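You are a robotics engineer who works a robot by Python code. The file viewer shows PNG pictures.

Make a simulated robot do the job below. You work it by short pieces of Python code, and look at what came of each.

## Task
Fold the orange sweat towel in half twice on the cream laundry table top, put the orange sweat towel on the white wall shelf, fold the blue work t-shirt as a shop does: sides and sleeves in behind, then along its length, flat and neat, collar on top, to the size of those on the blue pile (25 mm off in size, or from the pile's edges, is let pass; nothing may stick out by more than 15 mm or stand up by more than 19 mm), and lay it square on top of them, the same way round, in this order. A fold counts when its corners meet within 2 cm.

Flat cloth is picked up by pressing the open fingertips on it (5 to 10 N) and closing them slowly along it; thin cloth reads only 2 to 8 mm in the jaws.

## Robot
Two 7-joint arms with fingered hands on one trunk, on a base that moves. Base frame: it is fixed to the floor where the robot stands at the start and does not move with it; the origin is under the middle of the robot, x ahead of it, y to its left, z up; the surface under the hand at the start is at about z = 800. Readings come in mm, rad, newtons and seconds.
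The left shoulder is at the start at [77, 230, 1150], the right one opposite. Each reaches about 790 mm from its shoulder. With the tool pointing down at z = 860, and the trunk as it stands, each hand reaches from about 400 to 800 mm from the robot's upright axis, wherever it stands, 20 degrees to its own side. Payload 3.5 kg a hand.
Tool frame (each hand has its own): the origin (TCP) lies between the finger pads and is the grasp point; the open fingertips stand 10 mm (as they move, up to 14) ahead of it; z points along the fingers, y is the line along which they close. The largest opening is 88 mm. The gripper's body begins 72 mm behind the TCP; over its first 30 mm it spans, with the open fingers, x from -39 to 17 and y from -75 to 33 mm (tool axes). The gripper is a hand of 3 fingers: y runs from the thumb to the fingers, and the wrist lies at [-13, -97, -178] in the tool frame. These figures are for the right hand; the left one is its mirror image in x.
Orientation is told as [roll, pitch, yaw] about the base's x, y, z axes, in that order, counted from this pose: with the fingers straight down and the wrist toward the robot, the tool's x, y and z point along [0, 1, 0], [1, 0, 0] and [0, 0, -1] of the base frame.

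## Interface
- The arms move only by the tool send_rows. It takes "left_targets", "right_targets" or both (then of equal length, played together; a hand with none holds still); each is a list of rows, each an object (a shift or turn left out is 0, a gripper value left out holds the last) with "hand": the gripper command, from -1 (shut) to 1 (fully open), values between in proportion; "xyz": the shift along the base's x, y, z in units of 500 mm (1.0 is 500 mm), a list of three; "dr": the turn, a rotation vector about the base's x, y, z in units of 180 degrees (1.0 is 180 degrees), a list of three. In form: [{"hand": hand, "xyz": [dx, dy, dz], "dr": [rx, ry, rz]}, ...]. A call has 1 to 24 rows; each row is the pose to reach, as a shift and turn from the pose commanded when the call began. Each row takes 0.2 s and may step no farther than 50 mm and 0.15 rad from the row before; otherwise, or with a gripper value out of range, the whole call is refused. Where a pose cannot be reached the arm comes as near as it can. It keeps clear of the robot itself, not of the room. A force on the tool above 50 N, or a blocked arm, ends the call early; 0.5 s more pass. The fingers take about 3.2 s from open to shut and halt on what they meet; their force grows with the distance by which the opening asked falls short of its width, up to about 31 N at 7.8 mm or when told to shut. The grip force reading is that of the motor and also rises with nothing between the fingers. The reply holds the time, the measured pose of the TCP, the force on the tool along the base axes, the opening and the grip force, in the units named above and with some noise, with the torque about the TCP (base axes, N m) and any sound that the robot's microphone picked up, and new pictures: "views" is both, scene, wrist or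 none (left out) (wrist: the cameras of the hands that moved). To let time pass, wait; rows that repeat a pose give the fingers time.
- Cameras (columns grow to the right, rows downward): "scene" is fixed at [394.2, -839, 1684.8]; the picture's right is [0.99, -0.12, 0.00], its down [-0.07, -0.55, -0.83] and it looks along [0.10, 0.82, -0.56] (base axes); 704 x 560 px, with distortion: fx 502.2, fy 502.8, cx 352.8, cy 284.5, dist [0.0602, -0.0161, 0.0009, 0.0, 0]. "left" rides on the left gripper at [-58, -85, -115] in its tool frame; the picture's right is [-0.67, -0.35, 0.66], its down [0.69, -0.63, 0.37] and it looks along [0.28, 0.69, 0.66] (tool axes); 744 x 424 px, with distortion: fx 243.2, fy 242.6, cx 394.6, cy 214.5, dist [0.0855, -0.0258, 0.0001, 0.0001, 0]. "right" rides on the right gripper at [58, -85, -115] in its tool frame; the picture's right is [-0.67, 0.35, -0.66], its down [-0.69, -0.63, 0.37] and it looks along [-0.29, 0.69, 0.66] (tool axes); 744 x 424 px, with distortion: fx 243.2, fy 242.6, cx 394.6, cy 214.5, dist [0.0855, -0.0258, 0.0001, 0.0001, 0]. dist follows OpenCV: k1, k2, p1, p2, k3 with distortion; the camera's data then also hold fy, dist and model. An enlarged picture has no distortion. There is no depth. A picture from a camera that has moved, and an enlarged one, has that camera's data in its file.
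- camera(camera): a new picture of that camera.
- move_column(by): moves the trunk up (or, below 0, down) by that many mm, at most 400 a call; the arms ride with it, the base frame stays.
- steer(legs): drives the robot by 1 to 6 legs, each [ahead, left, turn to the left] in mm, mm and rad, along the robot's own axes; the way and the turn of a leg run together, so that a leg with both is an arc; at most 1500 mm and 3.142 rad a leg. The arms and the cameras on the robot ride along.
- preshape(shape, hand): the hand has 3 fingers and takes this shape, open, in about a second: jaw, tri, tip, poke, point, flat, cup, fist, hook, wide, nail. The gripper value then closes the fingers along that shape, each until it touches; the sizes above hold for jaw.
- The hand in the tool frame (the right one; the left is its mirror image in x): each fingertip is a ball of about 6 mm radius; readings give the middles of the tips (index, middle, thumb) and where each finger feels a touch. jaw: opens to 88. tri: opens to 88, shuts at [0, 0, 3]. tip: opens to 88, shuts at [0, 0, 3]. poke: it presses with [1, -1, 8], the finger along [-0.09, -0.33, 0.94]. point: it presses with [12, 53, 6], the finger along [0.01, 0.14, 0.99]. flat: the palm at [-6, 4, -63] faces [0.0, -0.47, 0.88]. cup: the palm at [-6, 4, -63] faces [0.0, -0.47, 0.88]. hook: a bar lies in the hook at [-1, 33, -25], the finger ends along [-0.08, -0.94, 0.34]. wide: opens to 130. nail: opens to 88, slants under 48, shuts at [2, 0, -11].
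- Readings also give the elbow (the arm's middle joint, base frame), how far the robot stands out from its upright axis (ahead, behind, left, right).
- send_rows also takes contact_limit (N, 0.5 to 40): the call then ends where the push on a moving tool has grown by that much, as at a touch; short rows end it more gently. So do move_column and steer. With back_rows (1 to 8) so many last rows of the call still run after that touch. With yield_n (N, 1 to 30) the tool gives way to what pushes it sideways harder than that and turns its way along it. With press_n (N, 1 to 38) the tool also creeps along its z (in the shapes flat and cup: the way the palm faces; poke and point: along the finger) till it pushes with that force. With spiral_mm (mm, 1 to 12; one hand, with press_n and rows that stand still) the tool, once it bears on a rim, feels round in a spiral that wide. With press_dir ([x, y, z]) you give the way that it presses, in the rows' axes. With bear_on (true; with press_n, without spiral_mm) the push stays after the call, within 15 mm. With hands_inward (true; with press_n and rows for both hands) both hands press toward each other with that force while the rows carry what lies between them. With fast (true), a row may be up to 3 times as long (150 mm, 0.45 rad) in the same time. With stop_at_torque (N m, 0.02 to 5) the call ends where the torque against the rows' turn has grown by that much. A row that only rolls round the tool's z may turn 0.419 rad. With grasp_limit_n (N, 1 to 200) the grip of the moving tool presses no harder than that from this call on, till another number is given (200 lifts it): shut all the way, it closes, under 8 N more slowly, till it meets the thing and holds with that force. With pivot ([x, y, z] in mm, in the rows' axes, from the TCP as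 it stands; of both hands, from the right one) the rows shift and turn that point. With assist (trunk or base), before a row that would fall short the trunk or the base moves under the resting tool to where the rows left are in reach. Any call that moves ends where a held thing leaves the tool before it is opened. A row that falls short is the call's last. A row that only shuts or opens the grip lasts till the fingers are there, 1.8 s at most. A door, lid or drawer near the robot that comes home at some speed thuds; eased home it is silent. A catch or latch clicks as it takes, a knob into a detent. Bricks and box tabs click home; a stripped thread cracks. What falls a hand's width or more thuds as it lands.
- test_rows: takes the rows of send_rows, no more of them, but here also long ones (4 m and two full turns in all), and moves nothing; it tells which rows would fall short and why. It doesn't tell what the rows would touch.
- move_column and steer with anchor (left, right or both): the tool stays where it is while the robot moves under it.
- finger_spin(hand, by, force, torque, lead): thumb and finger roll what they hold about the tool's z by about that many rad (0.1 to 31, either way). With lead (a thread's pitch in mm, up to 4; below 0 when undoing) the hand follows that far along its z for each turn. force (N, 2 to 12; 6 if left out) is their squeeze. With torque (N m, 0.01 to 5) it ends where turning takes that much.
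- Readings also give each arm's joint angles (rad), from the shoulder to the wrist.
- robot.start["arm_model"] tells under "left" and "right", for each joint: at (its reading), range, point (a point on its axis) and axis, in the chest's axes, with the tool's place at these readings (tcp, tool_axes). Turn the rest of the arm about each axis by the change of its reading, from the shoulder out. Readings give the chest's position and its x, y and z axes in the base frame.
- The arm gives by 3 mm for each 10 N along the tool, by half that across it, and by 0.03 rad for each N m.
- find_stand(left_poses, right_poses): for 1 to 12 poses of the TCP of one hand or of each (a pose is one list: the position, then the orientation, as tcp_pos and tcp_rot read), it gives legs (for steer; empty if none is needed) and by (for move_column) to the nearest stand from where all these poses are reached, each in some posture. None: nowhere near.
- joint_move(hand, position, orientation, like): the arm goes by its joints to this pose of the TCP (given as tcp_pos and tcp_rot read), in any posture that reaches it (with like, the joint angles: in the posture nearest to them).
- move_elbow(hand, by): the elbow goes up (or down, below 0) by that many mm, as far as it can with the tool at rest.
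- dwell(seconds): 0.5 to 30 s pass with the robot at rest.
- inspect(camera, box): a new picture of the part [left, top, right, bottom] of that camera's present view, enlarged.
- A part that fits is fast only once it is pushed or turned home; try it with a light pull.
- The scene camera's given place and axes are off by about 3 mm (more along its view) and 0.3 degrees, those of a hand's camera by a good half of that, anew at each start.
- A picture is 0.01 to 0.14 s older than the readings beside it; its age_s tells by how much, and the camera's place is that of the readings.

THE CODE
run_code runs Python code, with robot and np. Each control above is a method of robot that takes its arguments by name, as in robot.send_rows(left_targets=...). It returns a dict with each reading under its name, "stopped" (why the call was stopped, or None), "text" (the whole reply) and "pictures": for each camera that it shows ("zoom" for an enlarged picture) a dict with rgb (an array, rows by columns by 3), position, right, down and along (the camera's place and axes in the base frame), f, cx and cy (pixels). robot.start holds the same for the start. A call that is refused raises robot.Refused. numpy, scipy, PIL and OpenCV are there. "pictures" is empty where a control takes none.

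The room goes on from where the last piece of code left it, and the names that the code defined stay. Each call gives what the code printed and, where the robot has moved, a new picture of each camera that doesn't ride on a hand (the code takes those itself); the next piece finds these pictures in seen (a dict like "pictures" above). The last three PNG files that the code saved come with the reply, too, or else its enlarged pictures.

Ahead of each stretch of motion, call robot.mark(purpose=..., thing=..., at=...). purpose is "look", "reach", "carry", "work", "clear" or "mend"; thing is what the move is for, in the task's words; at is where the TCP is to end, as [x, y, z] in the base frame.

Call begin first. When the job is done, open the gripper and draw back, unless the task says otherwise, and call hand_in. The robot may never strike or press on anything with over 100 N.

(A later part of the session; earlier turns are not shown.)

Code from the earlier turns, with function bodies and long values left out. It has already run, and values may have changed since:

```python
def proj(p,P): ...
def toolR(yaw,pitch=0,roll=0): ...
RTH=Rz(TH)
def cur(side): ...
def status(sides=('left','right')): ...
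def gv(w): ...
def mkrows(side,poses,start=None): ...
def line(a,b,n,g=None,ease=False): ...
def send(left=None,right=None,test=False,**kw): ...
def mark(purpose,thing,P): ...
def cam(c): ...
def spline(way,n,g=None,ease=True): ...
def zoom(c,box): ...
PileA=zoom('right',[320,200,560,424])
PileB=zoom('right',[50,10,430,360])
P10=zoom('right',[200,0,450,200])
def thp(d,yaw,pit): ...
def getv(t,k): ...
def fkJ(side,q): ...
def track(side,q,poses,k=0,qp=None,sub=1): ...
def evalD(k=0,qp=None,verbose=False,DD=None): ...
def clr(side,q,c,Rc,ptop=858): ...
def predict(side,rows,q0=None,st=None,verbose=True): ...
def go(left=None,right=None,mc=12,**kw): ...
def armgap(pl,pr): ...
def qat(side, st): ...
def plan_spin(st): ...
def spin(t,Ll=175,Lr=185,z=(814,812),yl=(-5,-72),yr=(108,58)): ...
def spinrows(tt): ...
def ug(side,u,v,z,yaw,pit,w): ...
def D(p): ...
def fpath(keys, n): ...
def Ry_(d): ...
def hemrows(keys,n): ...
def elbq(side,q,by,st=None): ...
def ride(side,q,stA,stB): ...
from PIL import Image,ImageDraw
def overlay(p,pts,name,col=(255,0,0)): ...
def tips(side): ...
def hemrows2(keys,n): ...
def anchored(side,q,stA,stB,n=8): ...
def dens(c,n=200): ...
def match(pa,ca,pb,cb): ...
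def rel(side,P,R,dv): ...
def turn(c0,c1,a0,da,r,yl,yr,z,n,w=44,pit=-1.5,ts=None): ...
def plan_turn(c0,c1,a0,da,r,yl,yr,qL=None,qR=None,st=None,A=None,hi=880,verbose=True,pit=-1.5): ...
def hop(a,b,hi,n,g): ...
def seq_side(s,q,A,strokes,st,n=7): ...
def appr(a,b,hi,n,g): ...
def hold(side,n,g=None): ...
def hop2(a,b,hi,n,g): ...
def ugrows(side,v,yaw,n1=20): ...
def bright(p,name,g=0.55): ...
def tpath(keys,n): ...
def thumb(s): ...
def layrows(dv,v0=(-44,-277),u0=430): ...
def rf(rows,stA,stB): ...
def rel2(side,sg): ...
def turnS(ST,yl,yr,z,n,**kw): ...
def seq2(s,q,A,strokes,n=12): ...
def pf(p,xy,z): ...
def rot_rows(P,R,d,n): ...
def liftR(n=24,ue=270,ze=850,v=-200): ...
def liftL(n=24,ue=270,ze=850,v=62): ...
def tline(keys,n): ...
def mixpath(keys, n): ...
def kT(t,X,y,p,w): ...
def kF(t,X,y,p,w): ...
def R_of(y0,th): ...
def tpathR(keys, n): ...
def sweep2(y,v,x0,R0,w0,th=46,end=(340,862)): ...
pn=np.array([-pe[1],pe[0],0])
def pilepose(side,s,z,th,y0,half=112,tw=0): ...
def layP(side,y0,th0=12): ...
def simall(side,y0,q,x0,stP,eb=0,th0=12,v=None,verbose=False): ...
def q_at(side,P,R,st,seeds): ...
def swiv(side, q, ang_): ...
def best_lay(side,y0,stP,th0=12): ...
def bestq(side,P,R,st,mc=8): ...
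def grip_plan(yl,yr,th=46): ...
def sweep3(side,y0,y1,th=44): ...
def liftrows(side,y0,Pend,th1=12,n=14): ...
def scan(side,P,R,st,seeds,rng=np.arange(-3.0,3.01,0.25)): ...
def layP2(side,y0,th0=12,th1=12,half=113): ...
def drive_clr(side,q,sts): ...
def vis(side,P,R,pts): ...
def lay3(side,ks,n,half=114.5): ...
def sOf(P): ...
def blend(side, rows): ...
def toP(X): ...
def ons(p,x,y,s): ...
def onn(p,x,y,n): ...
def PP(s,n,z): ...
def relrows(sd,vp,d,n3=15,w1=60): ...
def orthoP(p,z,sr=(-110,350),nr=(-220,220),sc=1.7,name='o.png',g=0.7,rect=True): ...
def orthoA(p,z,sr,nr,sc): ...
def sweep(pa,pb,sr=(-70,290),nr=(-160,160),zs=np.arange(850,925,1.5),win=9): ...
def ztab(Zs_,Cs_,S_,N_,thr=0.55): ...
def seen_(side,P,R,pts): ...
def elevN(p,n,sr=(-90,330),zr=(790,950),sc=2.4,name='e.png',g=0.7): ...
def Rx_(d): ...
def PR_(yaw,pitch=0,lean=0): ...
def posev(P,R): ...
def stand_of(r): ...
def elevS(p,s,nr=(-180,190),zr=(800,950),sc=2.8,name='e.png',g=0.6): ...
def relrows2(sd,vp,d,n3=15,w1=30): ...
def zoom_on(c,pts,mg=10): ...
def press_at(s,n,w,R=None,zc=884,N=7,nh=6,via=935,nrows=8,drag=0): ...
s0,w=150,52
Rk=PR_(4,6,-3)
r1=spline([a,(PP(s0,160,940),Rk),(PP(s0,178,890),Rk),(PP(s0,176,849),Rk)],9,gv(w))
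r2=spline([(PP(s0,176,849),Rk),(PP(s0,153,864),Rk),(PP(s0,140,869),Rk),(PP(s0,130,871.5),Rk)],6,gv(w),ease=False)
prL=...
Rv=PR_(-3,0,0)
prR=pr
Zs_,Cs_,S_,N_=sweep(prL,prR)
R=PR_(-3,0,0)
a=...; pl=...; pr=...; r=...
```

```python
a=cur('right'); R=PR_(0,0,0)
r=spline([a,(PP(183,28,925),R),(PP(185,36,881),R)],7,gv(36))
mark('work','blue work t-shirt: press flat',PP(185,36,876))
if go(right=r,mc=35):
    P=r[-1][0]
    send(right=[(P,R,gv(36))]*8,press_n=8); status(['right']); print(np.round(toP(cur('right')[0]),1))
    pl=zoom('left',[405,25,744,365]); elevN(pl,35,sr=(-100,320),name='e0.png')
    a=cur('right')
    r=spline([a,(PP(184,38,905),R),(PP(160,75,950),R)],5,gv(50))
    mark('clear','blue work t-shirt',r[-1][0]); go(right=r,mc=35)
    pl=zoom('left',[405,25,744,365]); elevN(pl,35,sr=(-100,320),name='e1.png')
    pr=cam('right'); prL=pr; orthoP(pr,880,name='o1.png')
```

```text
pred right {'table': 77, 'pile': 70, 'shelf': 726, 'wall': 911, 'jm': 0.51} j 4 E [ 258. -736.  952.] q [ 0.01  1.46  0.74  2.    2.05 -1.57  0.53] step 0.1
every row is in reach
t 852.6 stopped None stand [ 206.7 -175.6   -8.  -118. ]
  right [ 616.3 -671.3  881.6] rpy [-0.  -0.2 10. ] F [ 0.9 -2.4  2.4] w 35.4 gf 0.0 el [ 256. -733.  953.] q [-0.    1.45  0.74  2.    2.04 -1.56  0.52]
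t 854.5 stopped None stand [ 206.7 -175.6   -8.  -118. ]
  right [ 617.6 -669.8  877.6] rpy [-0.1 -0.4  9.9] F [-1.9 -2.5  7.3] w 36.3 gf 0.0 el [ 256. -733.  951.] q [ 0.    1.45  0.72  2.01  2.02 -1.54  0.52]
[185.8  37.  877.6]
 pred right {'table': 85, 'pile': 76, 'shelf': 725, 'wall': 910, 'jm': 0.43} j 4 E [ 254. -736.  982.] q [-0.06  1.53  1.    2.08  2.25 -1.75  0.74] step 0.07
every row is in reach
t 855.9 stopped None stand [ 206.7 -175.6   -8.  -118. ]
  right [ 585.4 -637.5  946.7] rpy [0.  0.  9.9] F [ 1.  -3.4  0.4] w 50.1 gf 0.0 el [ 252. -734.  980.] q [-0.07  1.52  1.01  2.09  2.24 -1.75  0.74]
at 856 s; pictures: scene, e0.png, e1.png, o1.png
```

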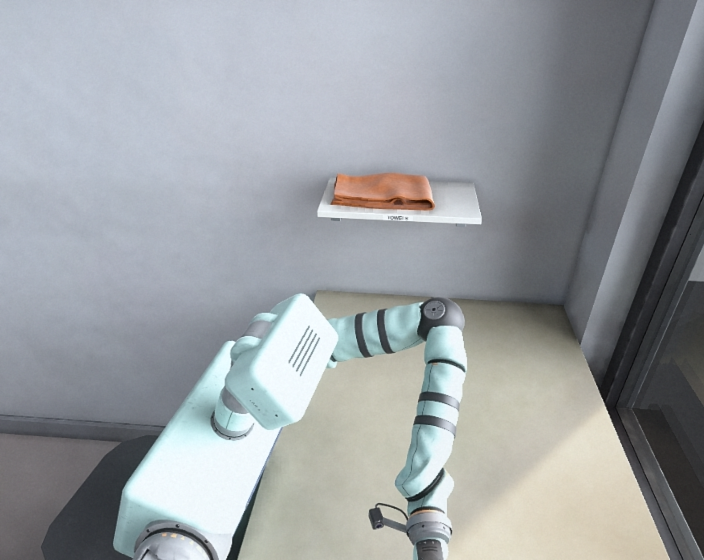

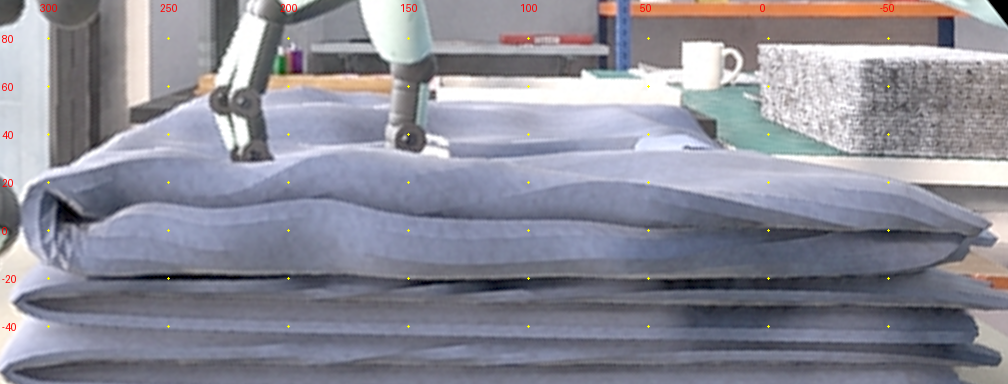

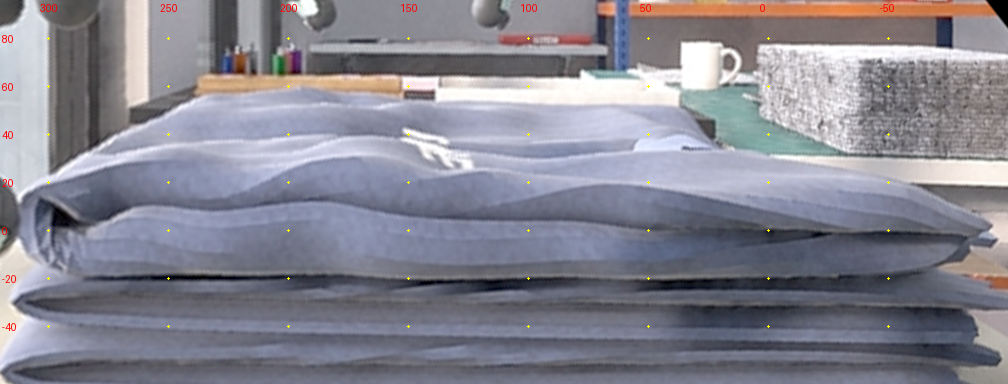

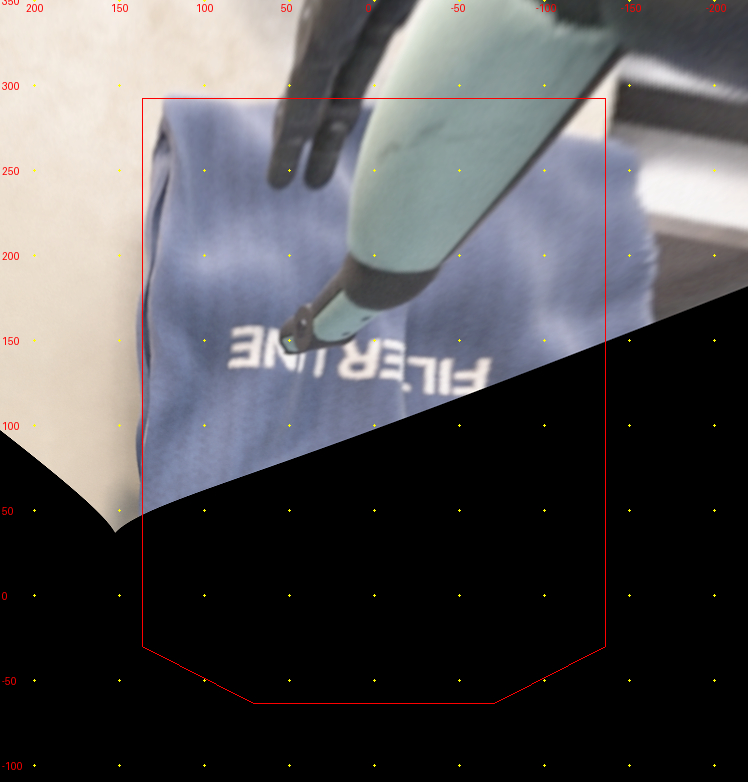

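```python
a=cur('right'); R=PR_(2,0,0)
r=spline([a,(PP(172,100,925),R),(PP(176,102,883),R)],6,gv(26))
mark('work','blue work t-shirt: press flat',PP(176,100,877))
if go(right=r,mc=35):
    P=r[-1][0]
    send(right=[(P-pn*d,R,gv(26)) for d in (0,0,0.7,1.4,2,2,2,2)],press_n=7); status(['right']); print(np.round(toP(cur('right')[0]),1))
    a=cur('right')
    r=spline([a,(PP(175,99,905),R),(PP(150,78,955),PR_(0,0,0))],5,gv(40))
    mark('clear','blue work t-shirt',r[-1][0]); go(right=r,mc=35)
    pl=zoom('left',[405,25,744,365]); elevN(pl,110,sr=(-70,350),name='e1.png')
    pr=cam('right'); prL=pr; orthoP(pr,880,name='o1.png')
```

```text
pred right {'table': 87, 'pile': 79, 'shelf': 726, 'wall': 911, 'jm': 0.29} j 4 E [ 252. -736.  960.] q [-0.05  1.47  0.8   2.22  2.03 -1.55  0.71] step 0.05
every row is in reach
t 857.5 stopped None stand [ 206.7 -175.6   -8.  -118. ]
  right [ 596.9 -607.3  883.5] rpy [ 0.   0.2 12. ] F [ 0.3 -3.2  1.6] w 24.6 gf 0.1 el [ 250. -733.  963.] q [-0.06  1.48  0.8   2.22  2.03 -1.54  0.7 ]
t 859.6 stopped None stand [ 206.7 -175.6   -8.  -118. ]
  right [ 596.7 -609.6  878.3] rpy [-0.1  0.1 12. ] F [ 1.3 -1.5  5.2] w 28.5 gf 2.6 el [ 248. -733.  959.] q [-0.06  1.47  0.79  2.22  2.01 -1.53  0.69]
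[175.7  99.9 878.3]
 pred right {'table': 93, 'pile': 82, 'shelf': 725, 'wall': 910, 'jm': 0.31} j 4 E [ 248. -735.  980.] q [-0.1   1.51  1.07  2.1   2.29 -1.79  0.76] step 0.07
every row is in reach
t 861.0 stopped None stand [ 206.7 -175.6   -8.  -118. ]
  right [ 575.5 -635.6  954.2] rpy [ 0.2 -0.2 10.3] F [ 0.9 -3.1  0.7] w 39.6 gf 0.0 el [ 246. -733.  979.] q [-0.1   1.51  1.07  2.1   2.29 -1.78  0.75]
at 861 s; pictures: scene, e1.png, o1.png
```

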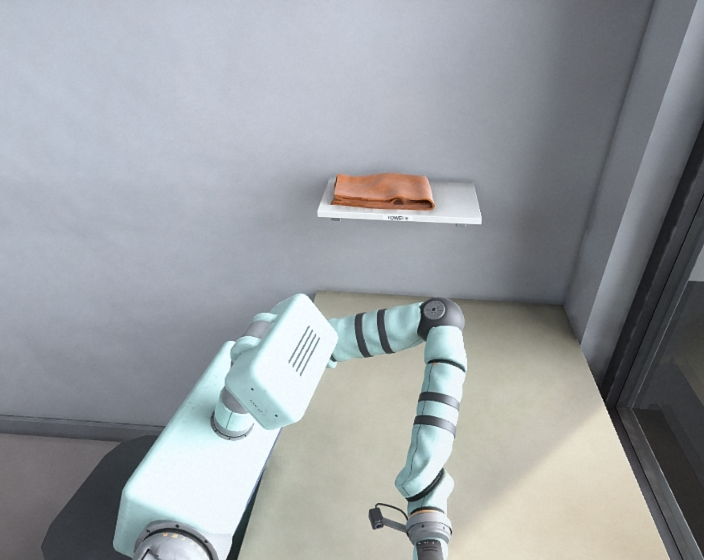

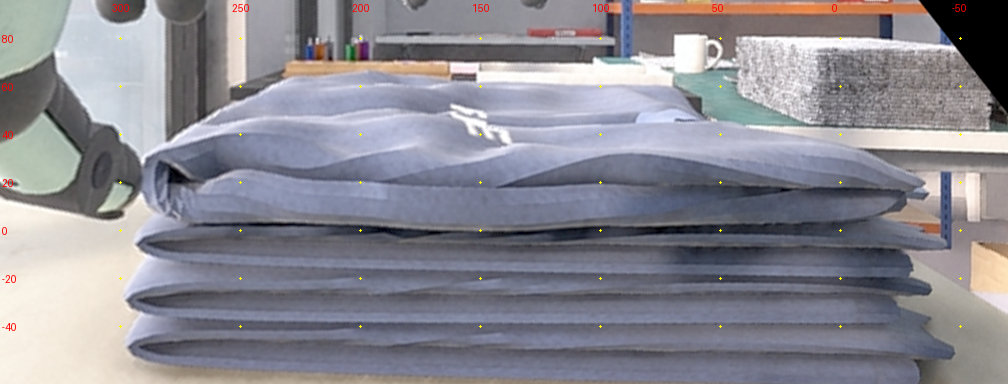

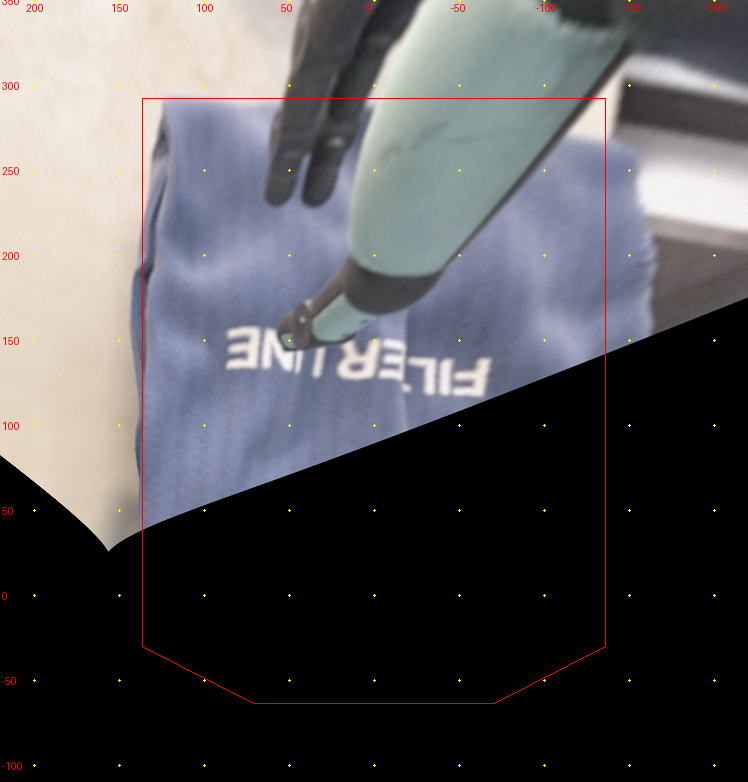

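```python
a=cur('right'); R=PR_(-3,0,0)
r=spline([a,(PP(180,-70,945),R),(PP(190,-120,922),R),(PP(191,-122,884),R)],11,gv(18))
mark('work','blue work t-shirt: press flat',PP(191,-119,878))
if go(right=r,mc=35):
    P=r[-1][0]
    send(right=[(P+pn*d,R,gv(18)) for d in (0,0,1,2,3,3,3,3)],press_n=7); status(['right']); print(np.round(toP(cur('right')[0]),1))
    a=cur('right')
    r=spline([a,(PP(190,-119,905),R),(PP(145,-190,955),R)],7,gv(50))
    mark('clear','blue work t-shirt',r[-1][0]); go(right=r,mc=35)
    pl=zoom('left',[405,25,744,365]); elevN(pl,110,sr=(-70,350),name='e1.png'); elevN(pl,-120,sr=(-110,310),name='e2.png')
    pr=cam('right'); prR=pr; orthoP(pr,882,name='o1.png'); print(toP(RTH.T@np.array(pr['position'])))
```

```text
pred right {'table': 92, 'pile': 85, 'shelf': 726, 'wall': 911, 'jm': 0.48} j 4 E [ 295. -736. 1008.] q [ 0.17  1.69  0.37  1.31  2.3  -1.39 -0.07] step 0.16
every row is in reach
t 863.6 stopped None stand [ 206.7 -175.6   -8.  -118. ]
  right [ 651.  -826.4  884.1] rpy [-0.1  0.3  6.9] F [ 0.  -2.7  1.9] w 17.7 gf 0.0 el [ 295. -734. 1013.] q [ 0.16  1.7   0.37  1.31  2.3  -1.38 -0.07]
t 865.7 stopped None stand [ 206.7 -175.6   -8.  -118. ]
  right [ 649.5 -822.6  879.2] rpy [-0.2 -0.3  6.7] F [ 0.8 -4.3  6. ] w 18.6 gf 0.2 el [ 290. -735. 1005.] q [ 0.13  1.67  0.42  1.34  2.27 -1.37 -0.06]
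[ 190.7 -119.   879.2]
 pred right {'table': 91, 'pile': 89, 'shelf': 721, 'wall': 907, 'jm': 0.05} j 5 E [ 307. -719. 1074.] q [-0.92  1.92  1.29  0.87  2.71 -1.52 -0.32] step 1.3
every row is in reach
t 868.1 stopped None stand [ 206.7 -175.6   -8.  -118. ]
  right [ 616.5 -898.9  953.5] rpy [0.1 0.3 7.3] F [ 0.6 -1.7  0.2] w 50.1 gf 0.0 el [ 329. -728. 1037.] q [ 0.78  1.76 -0.07  0.85  2.5  -1.77 -0.21]
[  64.1 -126.3 1069.4]
at 868 s; pictures: scene, e1.png, e2.png, o1.png
```

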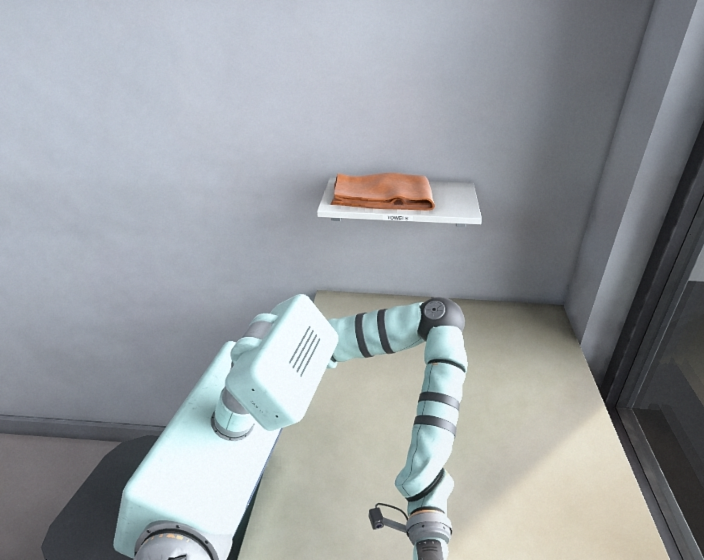

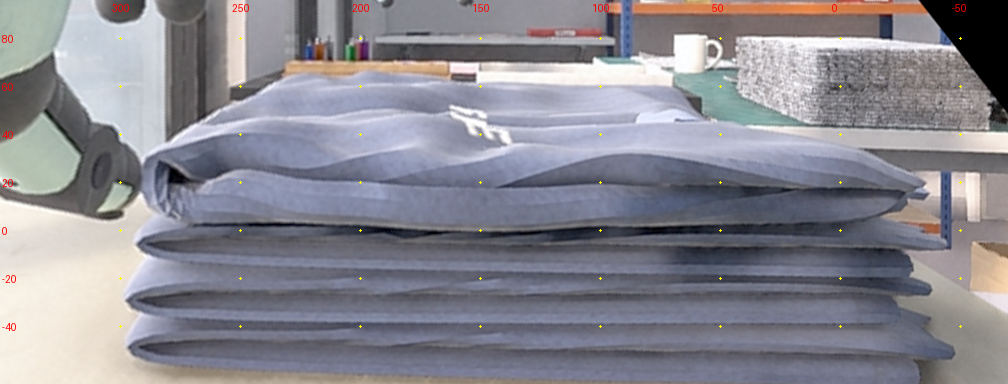

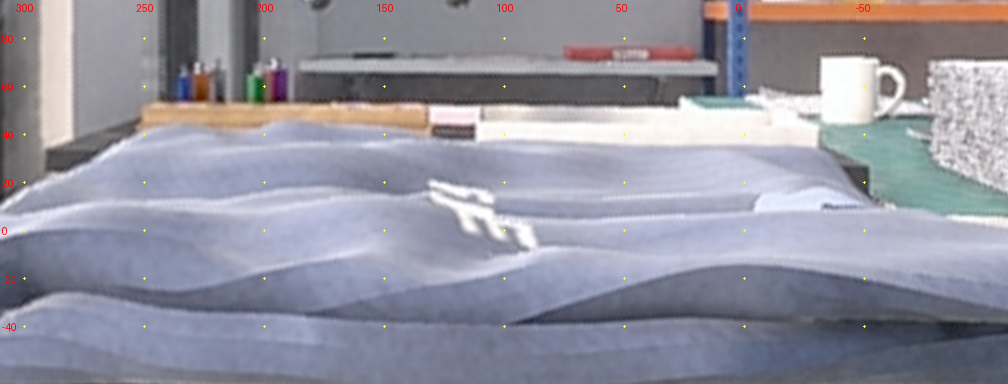

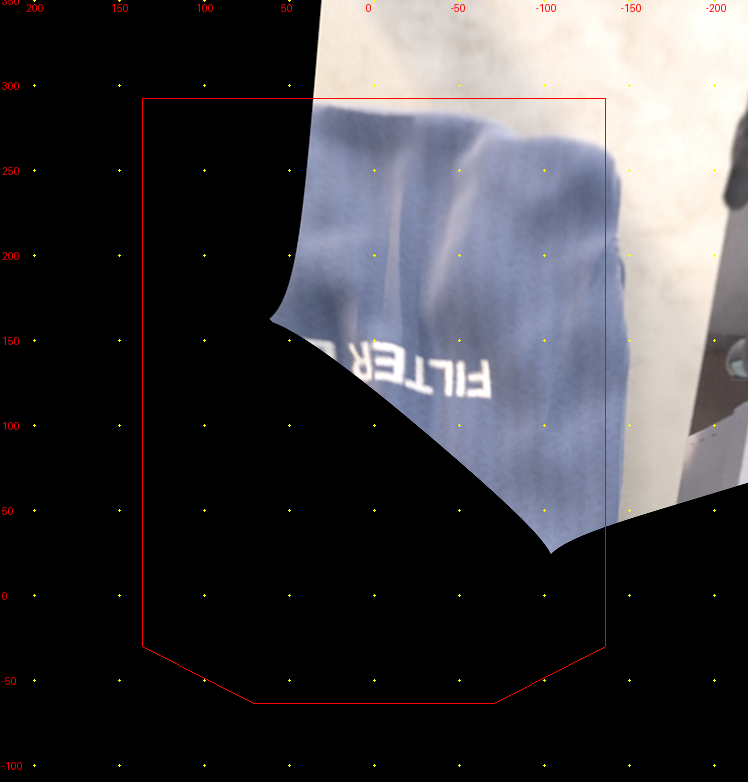

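```python
import itertools
found=[]
def scan(name,o,depth=0):
    if isinstance(o,dict):
        if 'rgb' in o and 'position' in o:
            found.append((name,o)); return
        if depth<2:
            for k,v in o.items(): scan(name+'['+repr(k)+']',v,depth+1)
    elif isinstance(o,(list,tuple)) and depth<2 and len(o)<60:
        for i,v in enumerate(o): scan(name+'[%d]'%i,v,depth+1)
for k,v in list(globals().items()):
    if k in('found',) or k.startswith('__'): continue
    scan(k,v)
seen_ids=set(); cand=[]
for nme,p in found:
    if id(p) in seen_ids: continue
    seen_ids.add(id(p))
    C=toP(RTH.T@np.array(p['position'])); d=RTH.T@np.array(p['along'])
    # is pile centre in view?
    uv=proj(p,(PP(130,0,857)[None]@RTH.T))[0]; X=RTH@PP(130,0,857)-np.array(p['position'])
    h,w_=np.array(p['rgb']).shape[:2]
    if X@np.array(p['along'])>0 and 0<uv[0]<w_ and 0<uv[1]<h:
        cand.append((nme,p)); print(nme,np.round(C),round(p['f']),np.round(uv))
print(len(found),len(cand))
```

```text
ZL [204. 418. 948.] 332 [298. 226.]
pl [205. 418. 948.] 312 [318. 217.]
pr [  64. -126. 1069.] 243 [ 32. 128.]
R6 [ 154.  370. 1154.] 243 [442. 322.]
PileA [ 154.  370. 1154.] 479 [379. 236.]
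R7 [  -8.  192. 1154.] 243 [292. 166.]
PileB [  -8.  192. 1154.] 305 [428. 185.]
R8 [ -23.  208. 1155.] 243 [324. 177.]
CAMT['right'][2] [ -23.  208. 1155.] 243 [324. 177.]
o[0][0] [-117.  218.  889.] 612 [104. 414.]
o[1][0] [-157.  -67.  888.] 243 [218. 196.]
P10 [ -55.  104. 1370.] 539 [384. 138.]
R10 [ -55.  104. 1370.] 243 [333.  68.]
R11 [ -56.  104. 1188.] 243 [356.  10.]
PL1 [  28.  288. 1124.] 243 [415. 179.]
PL2 [205. 418. 950.] 243 [523. 197.]
PR2 [ -71.  -36. 1131.] 243 [392. 218.]
pl_ [-118.  854.  798.] 243 [593. 145.]
pr_ [-142.  649.  798.] 243 [491. 378.]
zl [136. 262. 888.] 537 [521.  98.]
zr2 [-188.  171.  878.] 527 [324. 224.]
zl3 [-137.  821.  814.] 677 [614. 115.]
ZL1 [  28.  288. 1124.] 379 [294. 207.]
PR1 [ -86.  -97. 1115.] 243 [233. 124.]
ZR1 [ -86.  -97. 1115.] 428 [345. 206.]
ZL2 [  28.  288. 1124.] 613 [398. 220.]
ZL3 [  28.  288. 1124.] 577 [205. 116.]
ZL4 [205. 418. 950.] 332 [298. 225.]
ZL5 [205. 418. 950.] 550 [374. 106.]
ZLa [205. 418. 949.] 332 [298. 226.]
ZLb [204. 419. 949.] 332 [298. 227.]
ZLc [204. 419. 949.] 332 [298. 227.]
ZLd [204. 419. 949.] 332 [298. 227.]
zr1 [114.  59. 985.] 390 [316. 371.]
ZLe [204. 418. 948.] 312 [318. 217.]
PR3 [-188.  171.  878.] 243 [368. 325.]
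PR4 [-139. -110. 1014.] 243 [169.  94.]
ZR4 [-139. -110. 1014.] 499 [282.  35.]
PL5 [ 183.  342. 1088.] 243 [474. 169.]
PR5 [-113.  -70. 1121.] 243 [289. 134.]
ZL7 [ 183.  342. 1088.] 371 [286. 195.]
ZL8 [203. 418. 950.] 312 [317. 215.]
ZL9 [203. 418. 950.] 498 [377. 140.]
PR6 [  20. -109. 1092.] 243 [142. 170.]
SA [  54. -122. 1080.] 281 [130. 154.]
SA0 [  54. -122. 1080.] 243 [ 59. 138.]
SB [  68.  -46. 1060.] 294 [157. 186.]
SB0 [  68.  -46. 1060.] 243 [174. 219.]
prL [  65.  136. 1069.] 243 [367. 361.]
prM [  99.    0. 1058.] 243 [196. 303.]
99 50
at 868 s; pictures: none, as the robot has not moved
```

```python
orthoP(P10,852,name='a.png',sc=2.0); orthoP(PileB,852,name='b.png',sc=2.0); orthoP(PileA,852,name='c.png',sc=2.0)
```

```text
at 868 s; pictures: a.png, b.png, c.png
```

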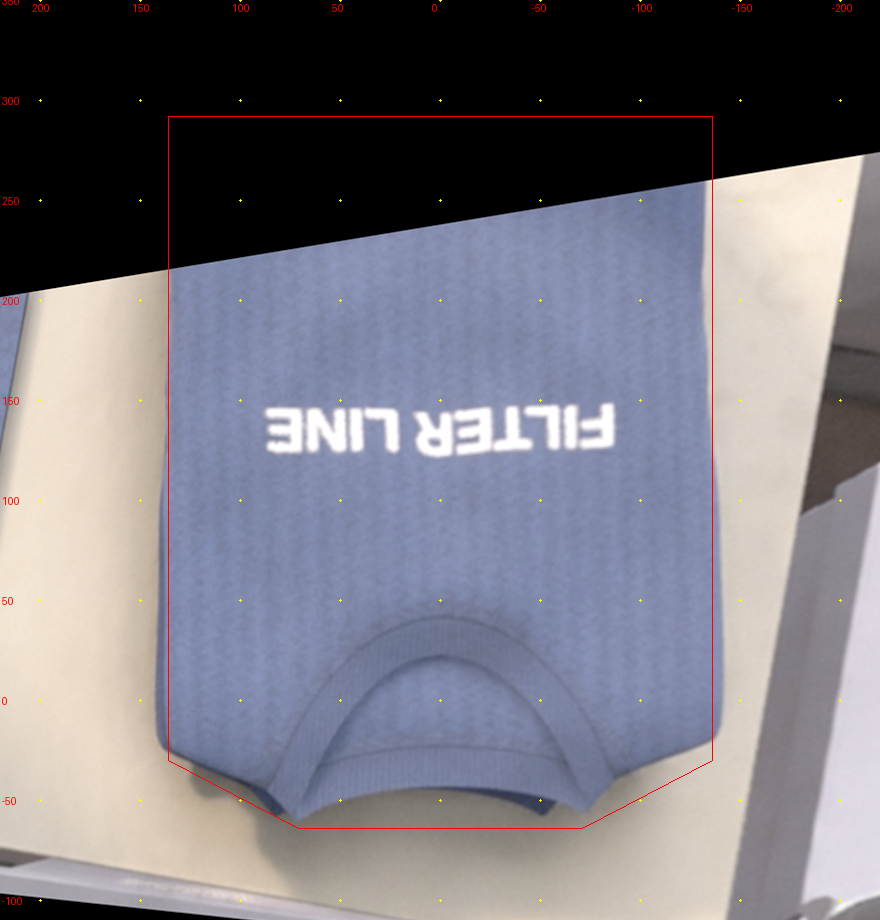

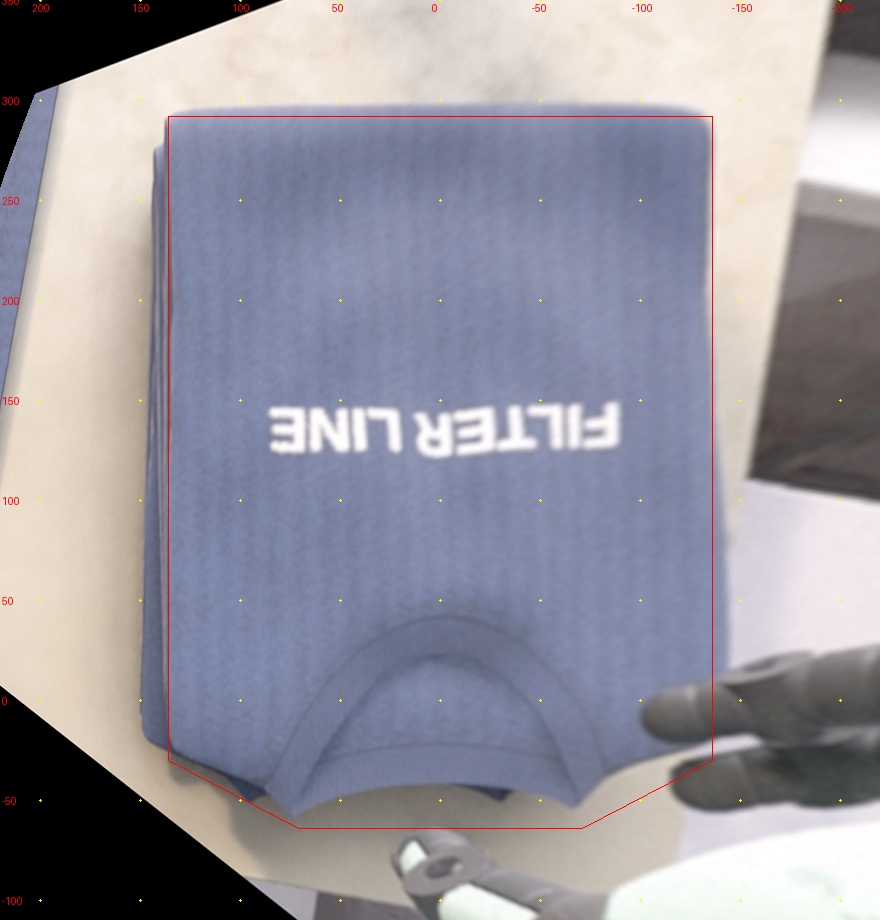

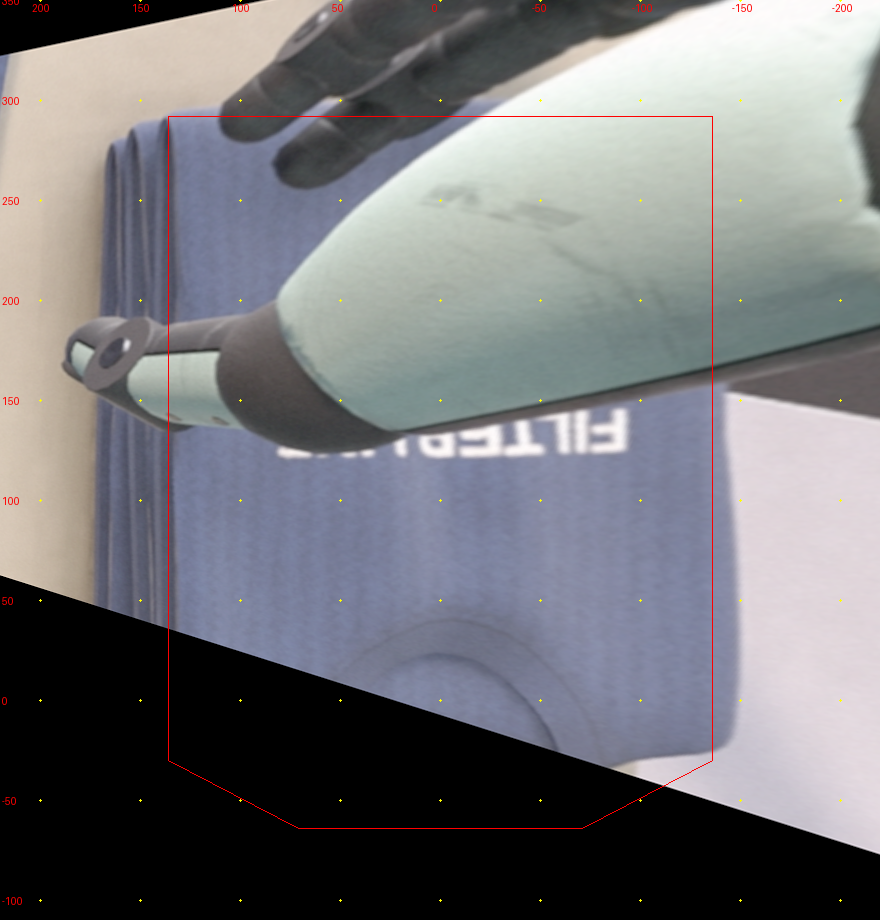

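```python
wl,wr=30,44; RLp=PR_(-92,-22,0); RRp=PR_(-3,0,5); sl,sr_=166,122
def lt(n,z): return PP(sl,n,z)-RLp@np.array([2,wl/2+6,3])
aL,aR=cur('left'),cur('right')
L1=spline([aL,(lt(178,905),RLp),(lt(167,857),RLp)],8,gv(wl))
R1=spline([aR,(PP(sr_,-181,905),RRp),(PP(sr_,-177,863),RRp)],8,gv(wr))
L2=spline([(lt(167,857),RLp),(lt(151,863),RLp),(lt(140,868),RLp),(lt(126,870),RLp)],7,gv(wl),ease=False)
R2=spline([(PP(sr_,-177,863),RRp),(PP(sr_,-162,869),RRp),(PP(sr_,-150,872),RRp),(PP(sr_,-132,873.5),RRp)],7,gv(wr),ease=False)
pL=predict('left',L1+L2); pR=predict('right',R1+R2); print(armgap(pL,pR))
t=robot.test_rows(left_targets=mkrows('left',L1+L2),right_targets=mkrows('right',R1+R2)); print(t['text'])
for nm,v in (('thumb',[0,-wl/2-6,3]),('idx',[-5,wl/2+6,3]),('mid',[9,wl/2+6,3]),('cam',[-58,-85,-115]),('knuckle',[0,62,-60])):
    print(nm,np.round(toP(L1[-1][0]+RLp@np.array(v))),np.round(toP(L2[-1][0]+RLp@np.array(v))))
```

```text
pred left {'table': 108, 'pile': 163, 'shelf': 257, 'wall': 449, 'jm': -0.26} j 5 E [ 543. -171. 1156.] q [ 2.7   0.04 -2.02  1.45  3.12  0.19 -0.61] step 0.14
 pred right {'table': 90, 'pile': 84, 'shelf': 726, 'wall': 911, 'jm': 0.21} j 5 E [ 254. -736.  989.] q [-0.18  1.57  0.77  1.29  2.4  -1.55 -0.11] step 0.22
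169.2101064567958
left hand would fall short: row 6, 7, 8, 9, 10, 11, 12, 13, 14, 15 (row 6: the arm would meet the robot's body; short by 15.0 mm and 0.07 rad; another posture of the arm reaches the last pose; with assist the robot looks for a place from which the rows are in reach)
left fingertips at the last pose, as now bent (base frame): [[429.0, -702.0, 870.0], [443.0, -703.0, 870.0], [437.0, -662.0, 854.0]]
right fingertips at the last pose, as now bent (base frame): [[409.0, -955.0, 870.0], [408.0, -969.0, 870.0], [346.0, -953.0, 871.0]]
thumb [165. 206. 841.] [165. 165. 854.]
idx [159. 167. 857.] [159. 126. 870.]
mid [173. 167. 857.] [173. 126. 870.]
cam [111. 312. 927.] [111. 270. 940.]
knuckle [164. 153. 931.] [164. 112. 944.]
at 868 s; pictures: scene
```

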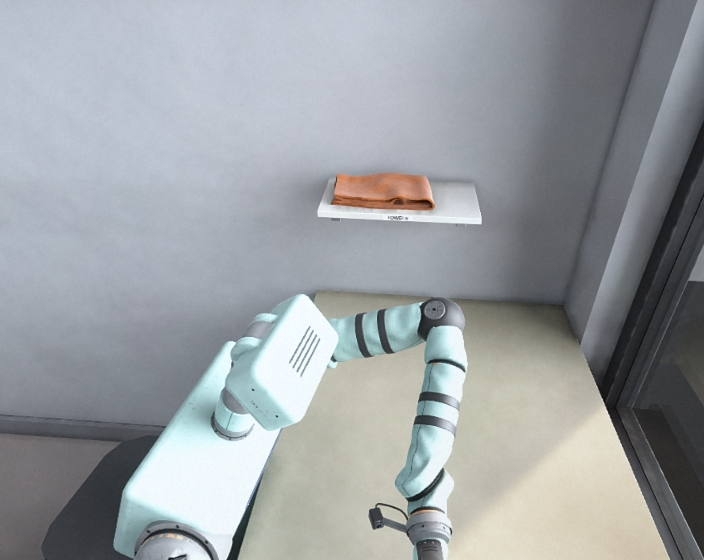

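```python
def planL(yw,pt,ln=0,wl=30):
    Rr=PR_(yw,pt,ln)
    f=lambda n,z: PP(sl,n,z)-Rr@np.array([2,wl/2+6,3])
    A=spline([aL,(f(178,905),Rr),(f(167,857),Rr)],8,gv(wl))
    B=spline([(f(167,857),Rr),(f(151,863),Rr),(f(140,868),Rr),(f(126,870),Rr)],7,gv(wl),ease=False)
    return A,B,Rr,f
for yw,pt in [(-92,-32),(-92,-40),(-105,-25),(-105,-33),(-115,-25),(-115,-33),(-80,-35)]:
    A,B,Rr,f=planL(yw,pt)
    print(yw,pt); predict('left',A+B)
    t=robot.test_rows(left_targets=mkrows('left',A+B)); print('   ',t['text'].split('\n')[0][:170])
```

```text
-92 -32
 pred left {'table': 75, 'pile': 160, 'shelf': 258, 'wall': 449, 'jm': -0.05} j 5 E [ 579. -155. 1128.] q [ 2.55  0.1  -1.93  1.55  2.92  0.47 -0.75] step 0.11
    left hand would fall short: row 8, 9, 10, 11, 12, 13, 14, 15 (row 8: the arm would meet the robot's body; short by 19.0 mm and 0.0 rad; another posture of the arm reaches
-92 -40
 pred left {'table': 47, 'pile': 157, 'shelf': 257, 'wall': 449, 'jm': 0.14} j 5 E [ 603. -145. 1096.] q [ 2.41  0.13 -1.88  1.59  2.72  0.65 -0.83] step 0.09
    every row is in reach
-105 -25
 pred left {'table': 99, 'pile': 156, 'shelf': 254, 'wall': 449, 'jm': 0.12} j 5 E [ 603. -142. 1104.] q [ 2.42  0.14 -1.82  1.37  2.73 -0.02 -0.57] step 0.12
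    left hand would fall short: row 11, 12, 13, 14, 15 (row 11: the arm would meet the robot's body; short by 6.0 mm and 0.0 rad; another posture of the arm reaches the last 
-105 -33
 pred left {'table': 72, 'pile': 152, 'shelf': 255, 'wall': 448, 'jm': 0.27} j 5 E [ 624. -127. 1074.] q [ 2.3   0.18 -1.75  1.44  2.56  0.14 -0.63] step 0.09
    every row is in reach
-115 -25
 pred left {'table': 99, 'pile': 146, 'shelf': 251, 'wall': 448, 'jm': 0.3} j 5 E [ 628. -131. 1046.] q [ 2.2   0.15 -1.58  1.24  2.56 -0.36 -0.58] step 0.18
    every row is in reach
-115 -33
 pred left {'table': 72, 'pile': 140, 'shelf': 251, 'wall': 447, 'jm': 0.44} j 5 E [ 642. -114. 1004.] q [ 2.04  0.17 -1.46  1.29  2.4  -0.28 -0.63] step 0.17
    every row is in reach
-80 -35
 pred left {'table': 65, 'pile': 158, 'shelf': 260, 'wall': 449, 'jm': -0.26} j 5 E [ 555. -175. 1136.] q [ 2.62  0.03 -1.94  1.6   3.12  0.78 -0.92] step 0.14
    left hand would fall short: row 5, 6, 7, 8, 9, 10, 11, 12, 13, 14, 15 (row 5: the arm would meet the robot's body; short by 14.0 mm and 0.052 rad; another posture of the
at 868 s; pictures: scene
```

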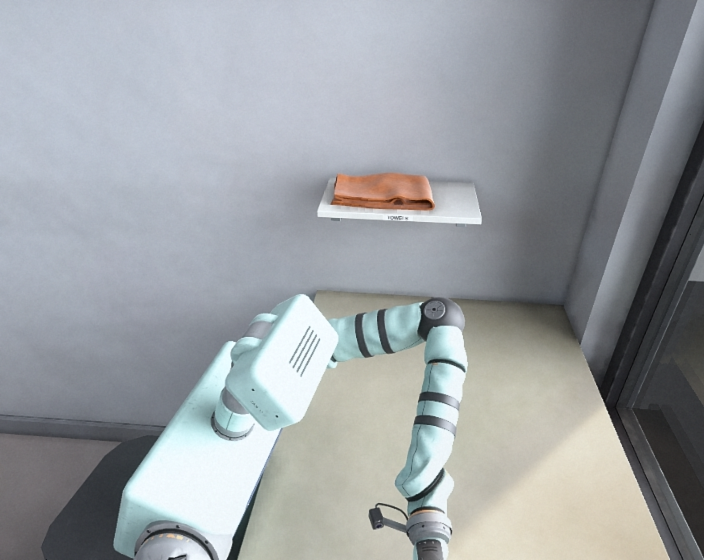

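```python
L1,L2,RLp,lt=planL(-108,-31)
pL=predict('left',L1+L2); pR=predict('right',R1+R2); print(armgap(pL,pR))
for nm,v in (('thumb',[0,-wl/2-6,3]),('idx',[-5,wl/2+6,3]),('mid',[9,wl/2+6,3]),('cam',[-58,-85,-115])):
    print(nm,np.round(toP(L1[-1][0]+RLp@np.array(v))),np.round(toP(L2[-1][0]+RLp@np.array(v))))
mark('work','blue work t-shirt: pat both side edges in',R2[-1][0])
ok=go(left=L1+L2,right=R1+R2,mc=35)
if ok:
    pl=cam('left'); Image.fromarray(np.array(pl['rgb']).astype('uint8')).resize((1116,636)).save('l1.png')
    pr=cam('right'); orthoP(pr,885,name='o1.png')
```

```text
pred left {'table': 79, 'pile': 150, 'shelf': 254, 'wall': 448, 'jm': 0.29} j 5 E [ 628. -125. 1064.] q [ 2.26  0.18 -1.7   1.39  2.54 -0.   -0.6 ] step 0.12
 pred right {'table': 90, 'pile': 84, 'shelf': 726, 'wall': 911, 'jm': 0.21} j 5 E [ 254. -736.  989.] q [-0.18  1.57  0.77  1.29  2.4  -1.55 -0.11] step 0.22
221.59379063177255
thumb [175. 202. 835.] [175. 161. 848.]
idx [159. 169. 857.] [159. 128. 870.]
mid [173. 165. 857.] [173. 124. 870.]
cam [156. 330. 904.] [156. 289. 917.]
 pred left {'table': 79, 'pile': 150, 'shelf': 254, 'wall': 448, 'jm': 0.29} j 5 E [ 628. -125. 1064.] q [ 2.26  0.18 -1.7   1.39  2.54 -0.   -0.6 ] step 0.12
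 pred right {'table': 90, 'pile': 84, 'shelf': 726, 'wall': 911, 'jm': 0.21} j 5 E [ 254. -736.  989.] q [-0.18  1.57  0.77  1.29  2.4  -1.55 -0.11] step 0.22
every row is in reach
t 872.3 stopped None stand [ 206.7 -175.6   -8.  -118. ]
  left [ 583.6 -566.4  861.4] rpy [  0.  -31.1 -97.8] F [1.6 1.5 2.7] w 29.7 gf 0.1 el [ 626. -121. 1065.] q [ 2.26  0.18 -1.7   1.39  2.41  0.   -0.48]
  right [ 584.1 -847.7  873.3] rpy [5.  0.2 7.2] F [ 0.7 -2.5 -1.5] w 43.8 gf 0.1 el [ 259. -735.  968.] q [-0.02  1.5   0.74  1.3   2.33 -1.66 -0.04]
at 872 s; pictures: scene, l1.png, o1.png
```

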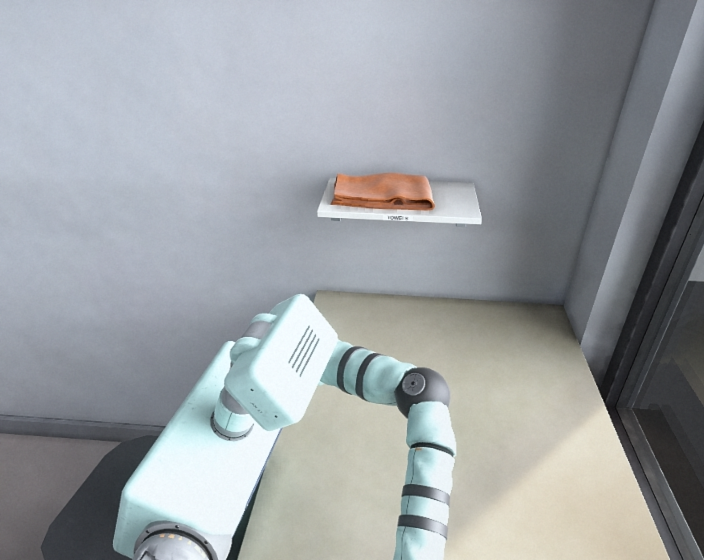

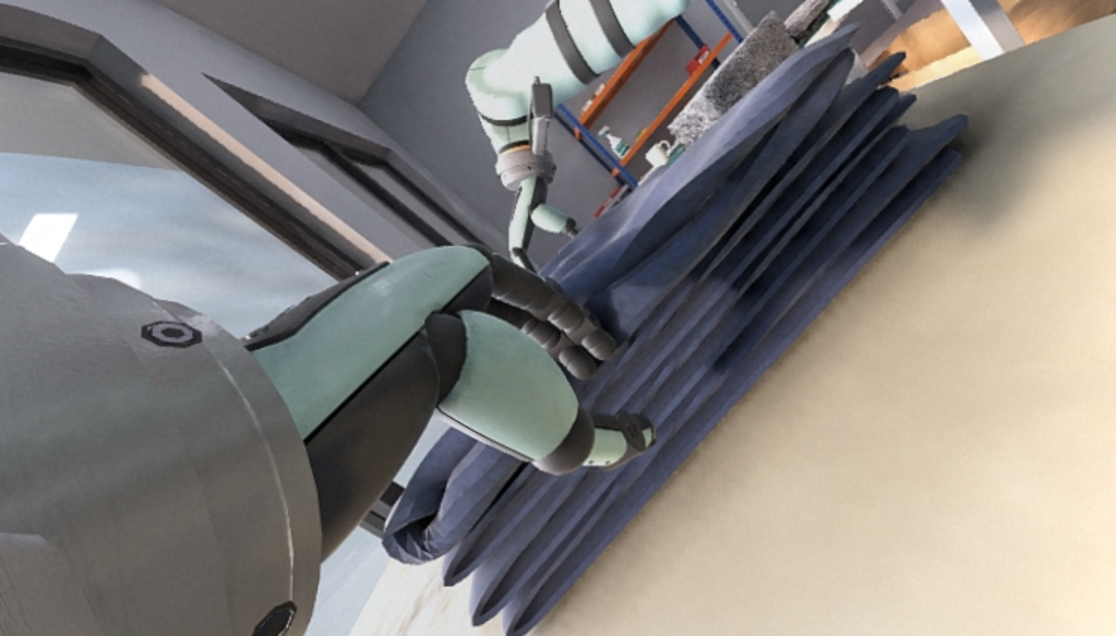

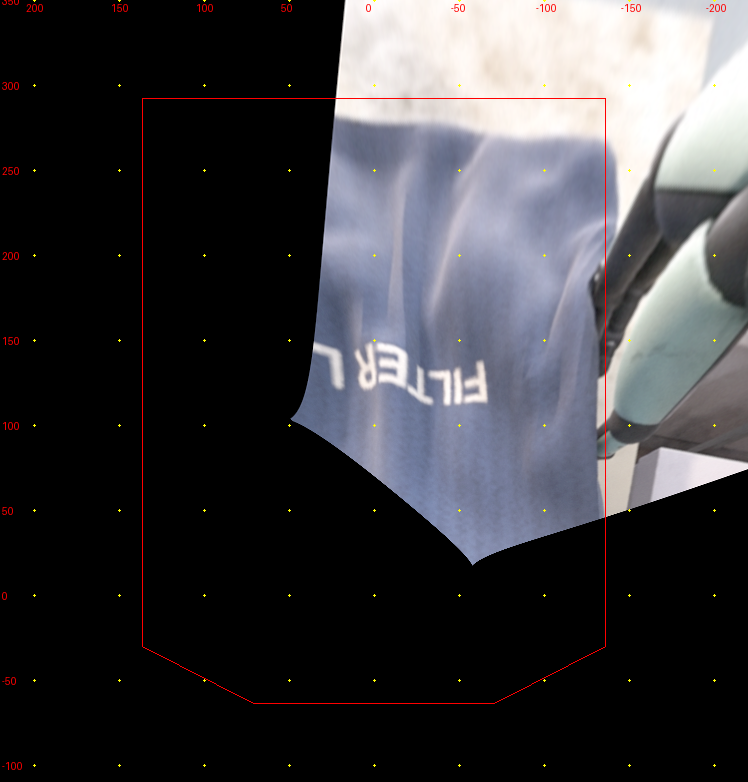

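```python
aL,aR=cur('left'),cur('right'); Rv=PR_(-3,0,0)
Lr=spline([aL,(lt(150,872),RLp),(lt(180,888),RLp),(PP(250,270,935),toolR(-85,-48))],10,gv(31))
Rr=spline([aR,(PP(sr_,-152,875),RRp),(PP(sr_,-172,890),RRp),(PP(135,-190,960),Rv)],10,gv(60))
mark('clear','blue work t-shirt',Rr[-1][0])
ok=go(left=Lr,right=Rr,mc=35)
pl=zoom('left',[405,25,744,365]); elevN(pl,110,sr=(-70,350),name='e1.png'); elevN(pl,-120,sr=(-110,310),name='e2.png')
pr=cam('right'); prR=pr; orthoP(pr,882,name='o1.png'); print(toP(RTH.T@np.array(pr['position'])),toP(RTH.T@np.array(pl['position'])))
```

```text
pred left {'table': 91, 'pile': 162, 'shelf': 241, 'wall': 449, 'jm': 0.44} j 5 E [ 651.   20. 1122.] q [ 2.33  0.7  -1.85  2.    2.28  0.59 -0.63] step 0.12
 pred right {'table': 90, 'pile': 77, 'shelf': 726, 'wall': 912, 'jm': 0.34} j 5 E [ 325. -731. 1040.] q [ 0.69  1.78  0.02  0.85  2.51 -1.78 -0.21] step 0.13
every row is in reach
t 875.5 stopped None stand [ 206.7 -175.6   -8.  -118. ]
  left [ 640.5 -429.   935.1] rpy [  0.3 -48.1 -85.2] F [-1.   1.2  2.3] w 30.6 gf 0.1 el [ 651.   25. 1118.] q [ 2.31  0.71 -1.83  2.    2.3   0.58 -0.66]
  right [ 606.9 -901.3  960.4] rpy [0.2 0.3 7. ] F [ 0.2 -3.7 -0.7] w 58.8 gf 0.0 el [ 327. -729. 1033.] q [ 0.71  1.73  0.09  0.85  2.44 -1.84 -0.16]
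[  54.4 -126.8 1076.2] [204.4 417.6 948.5]
at 876 s; pictures: scene, e1.png, e2.png, o1.png
```

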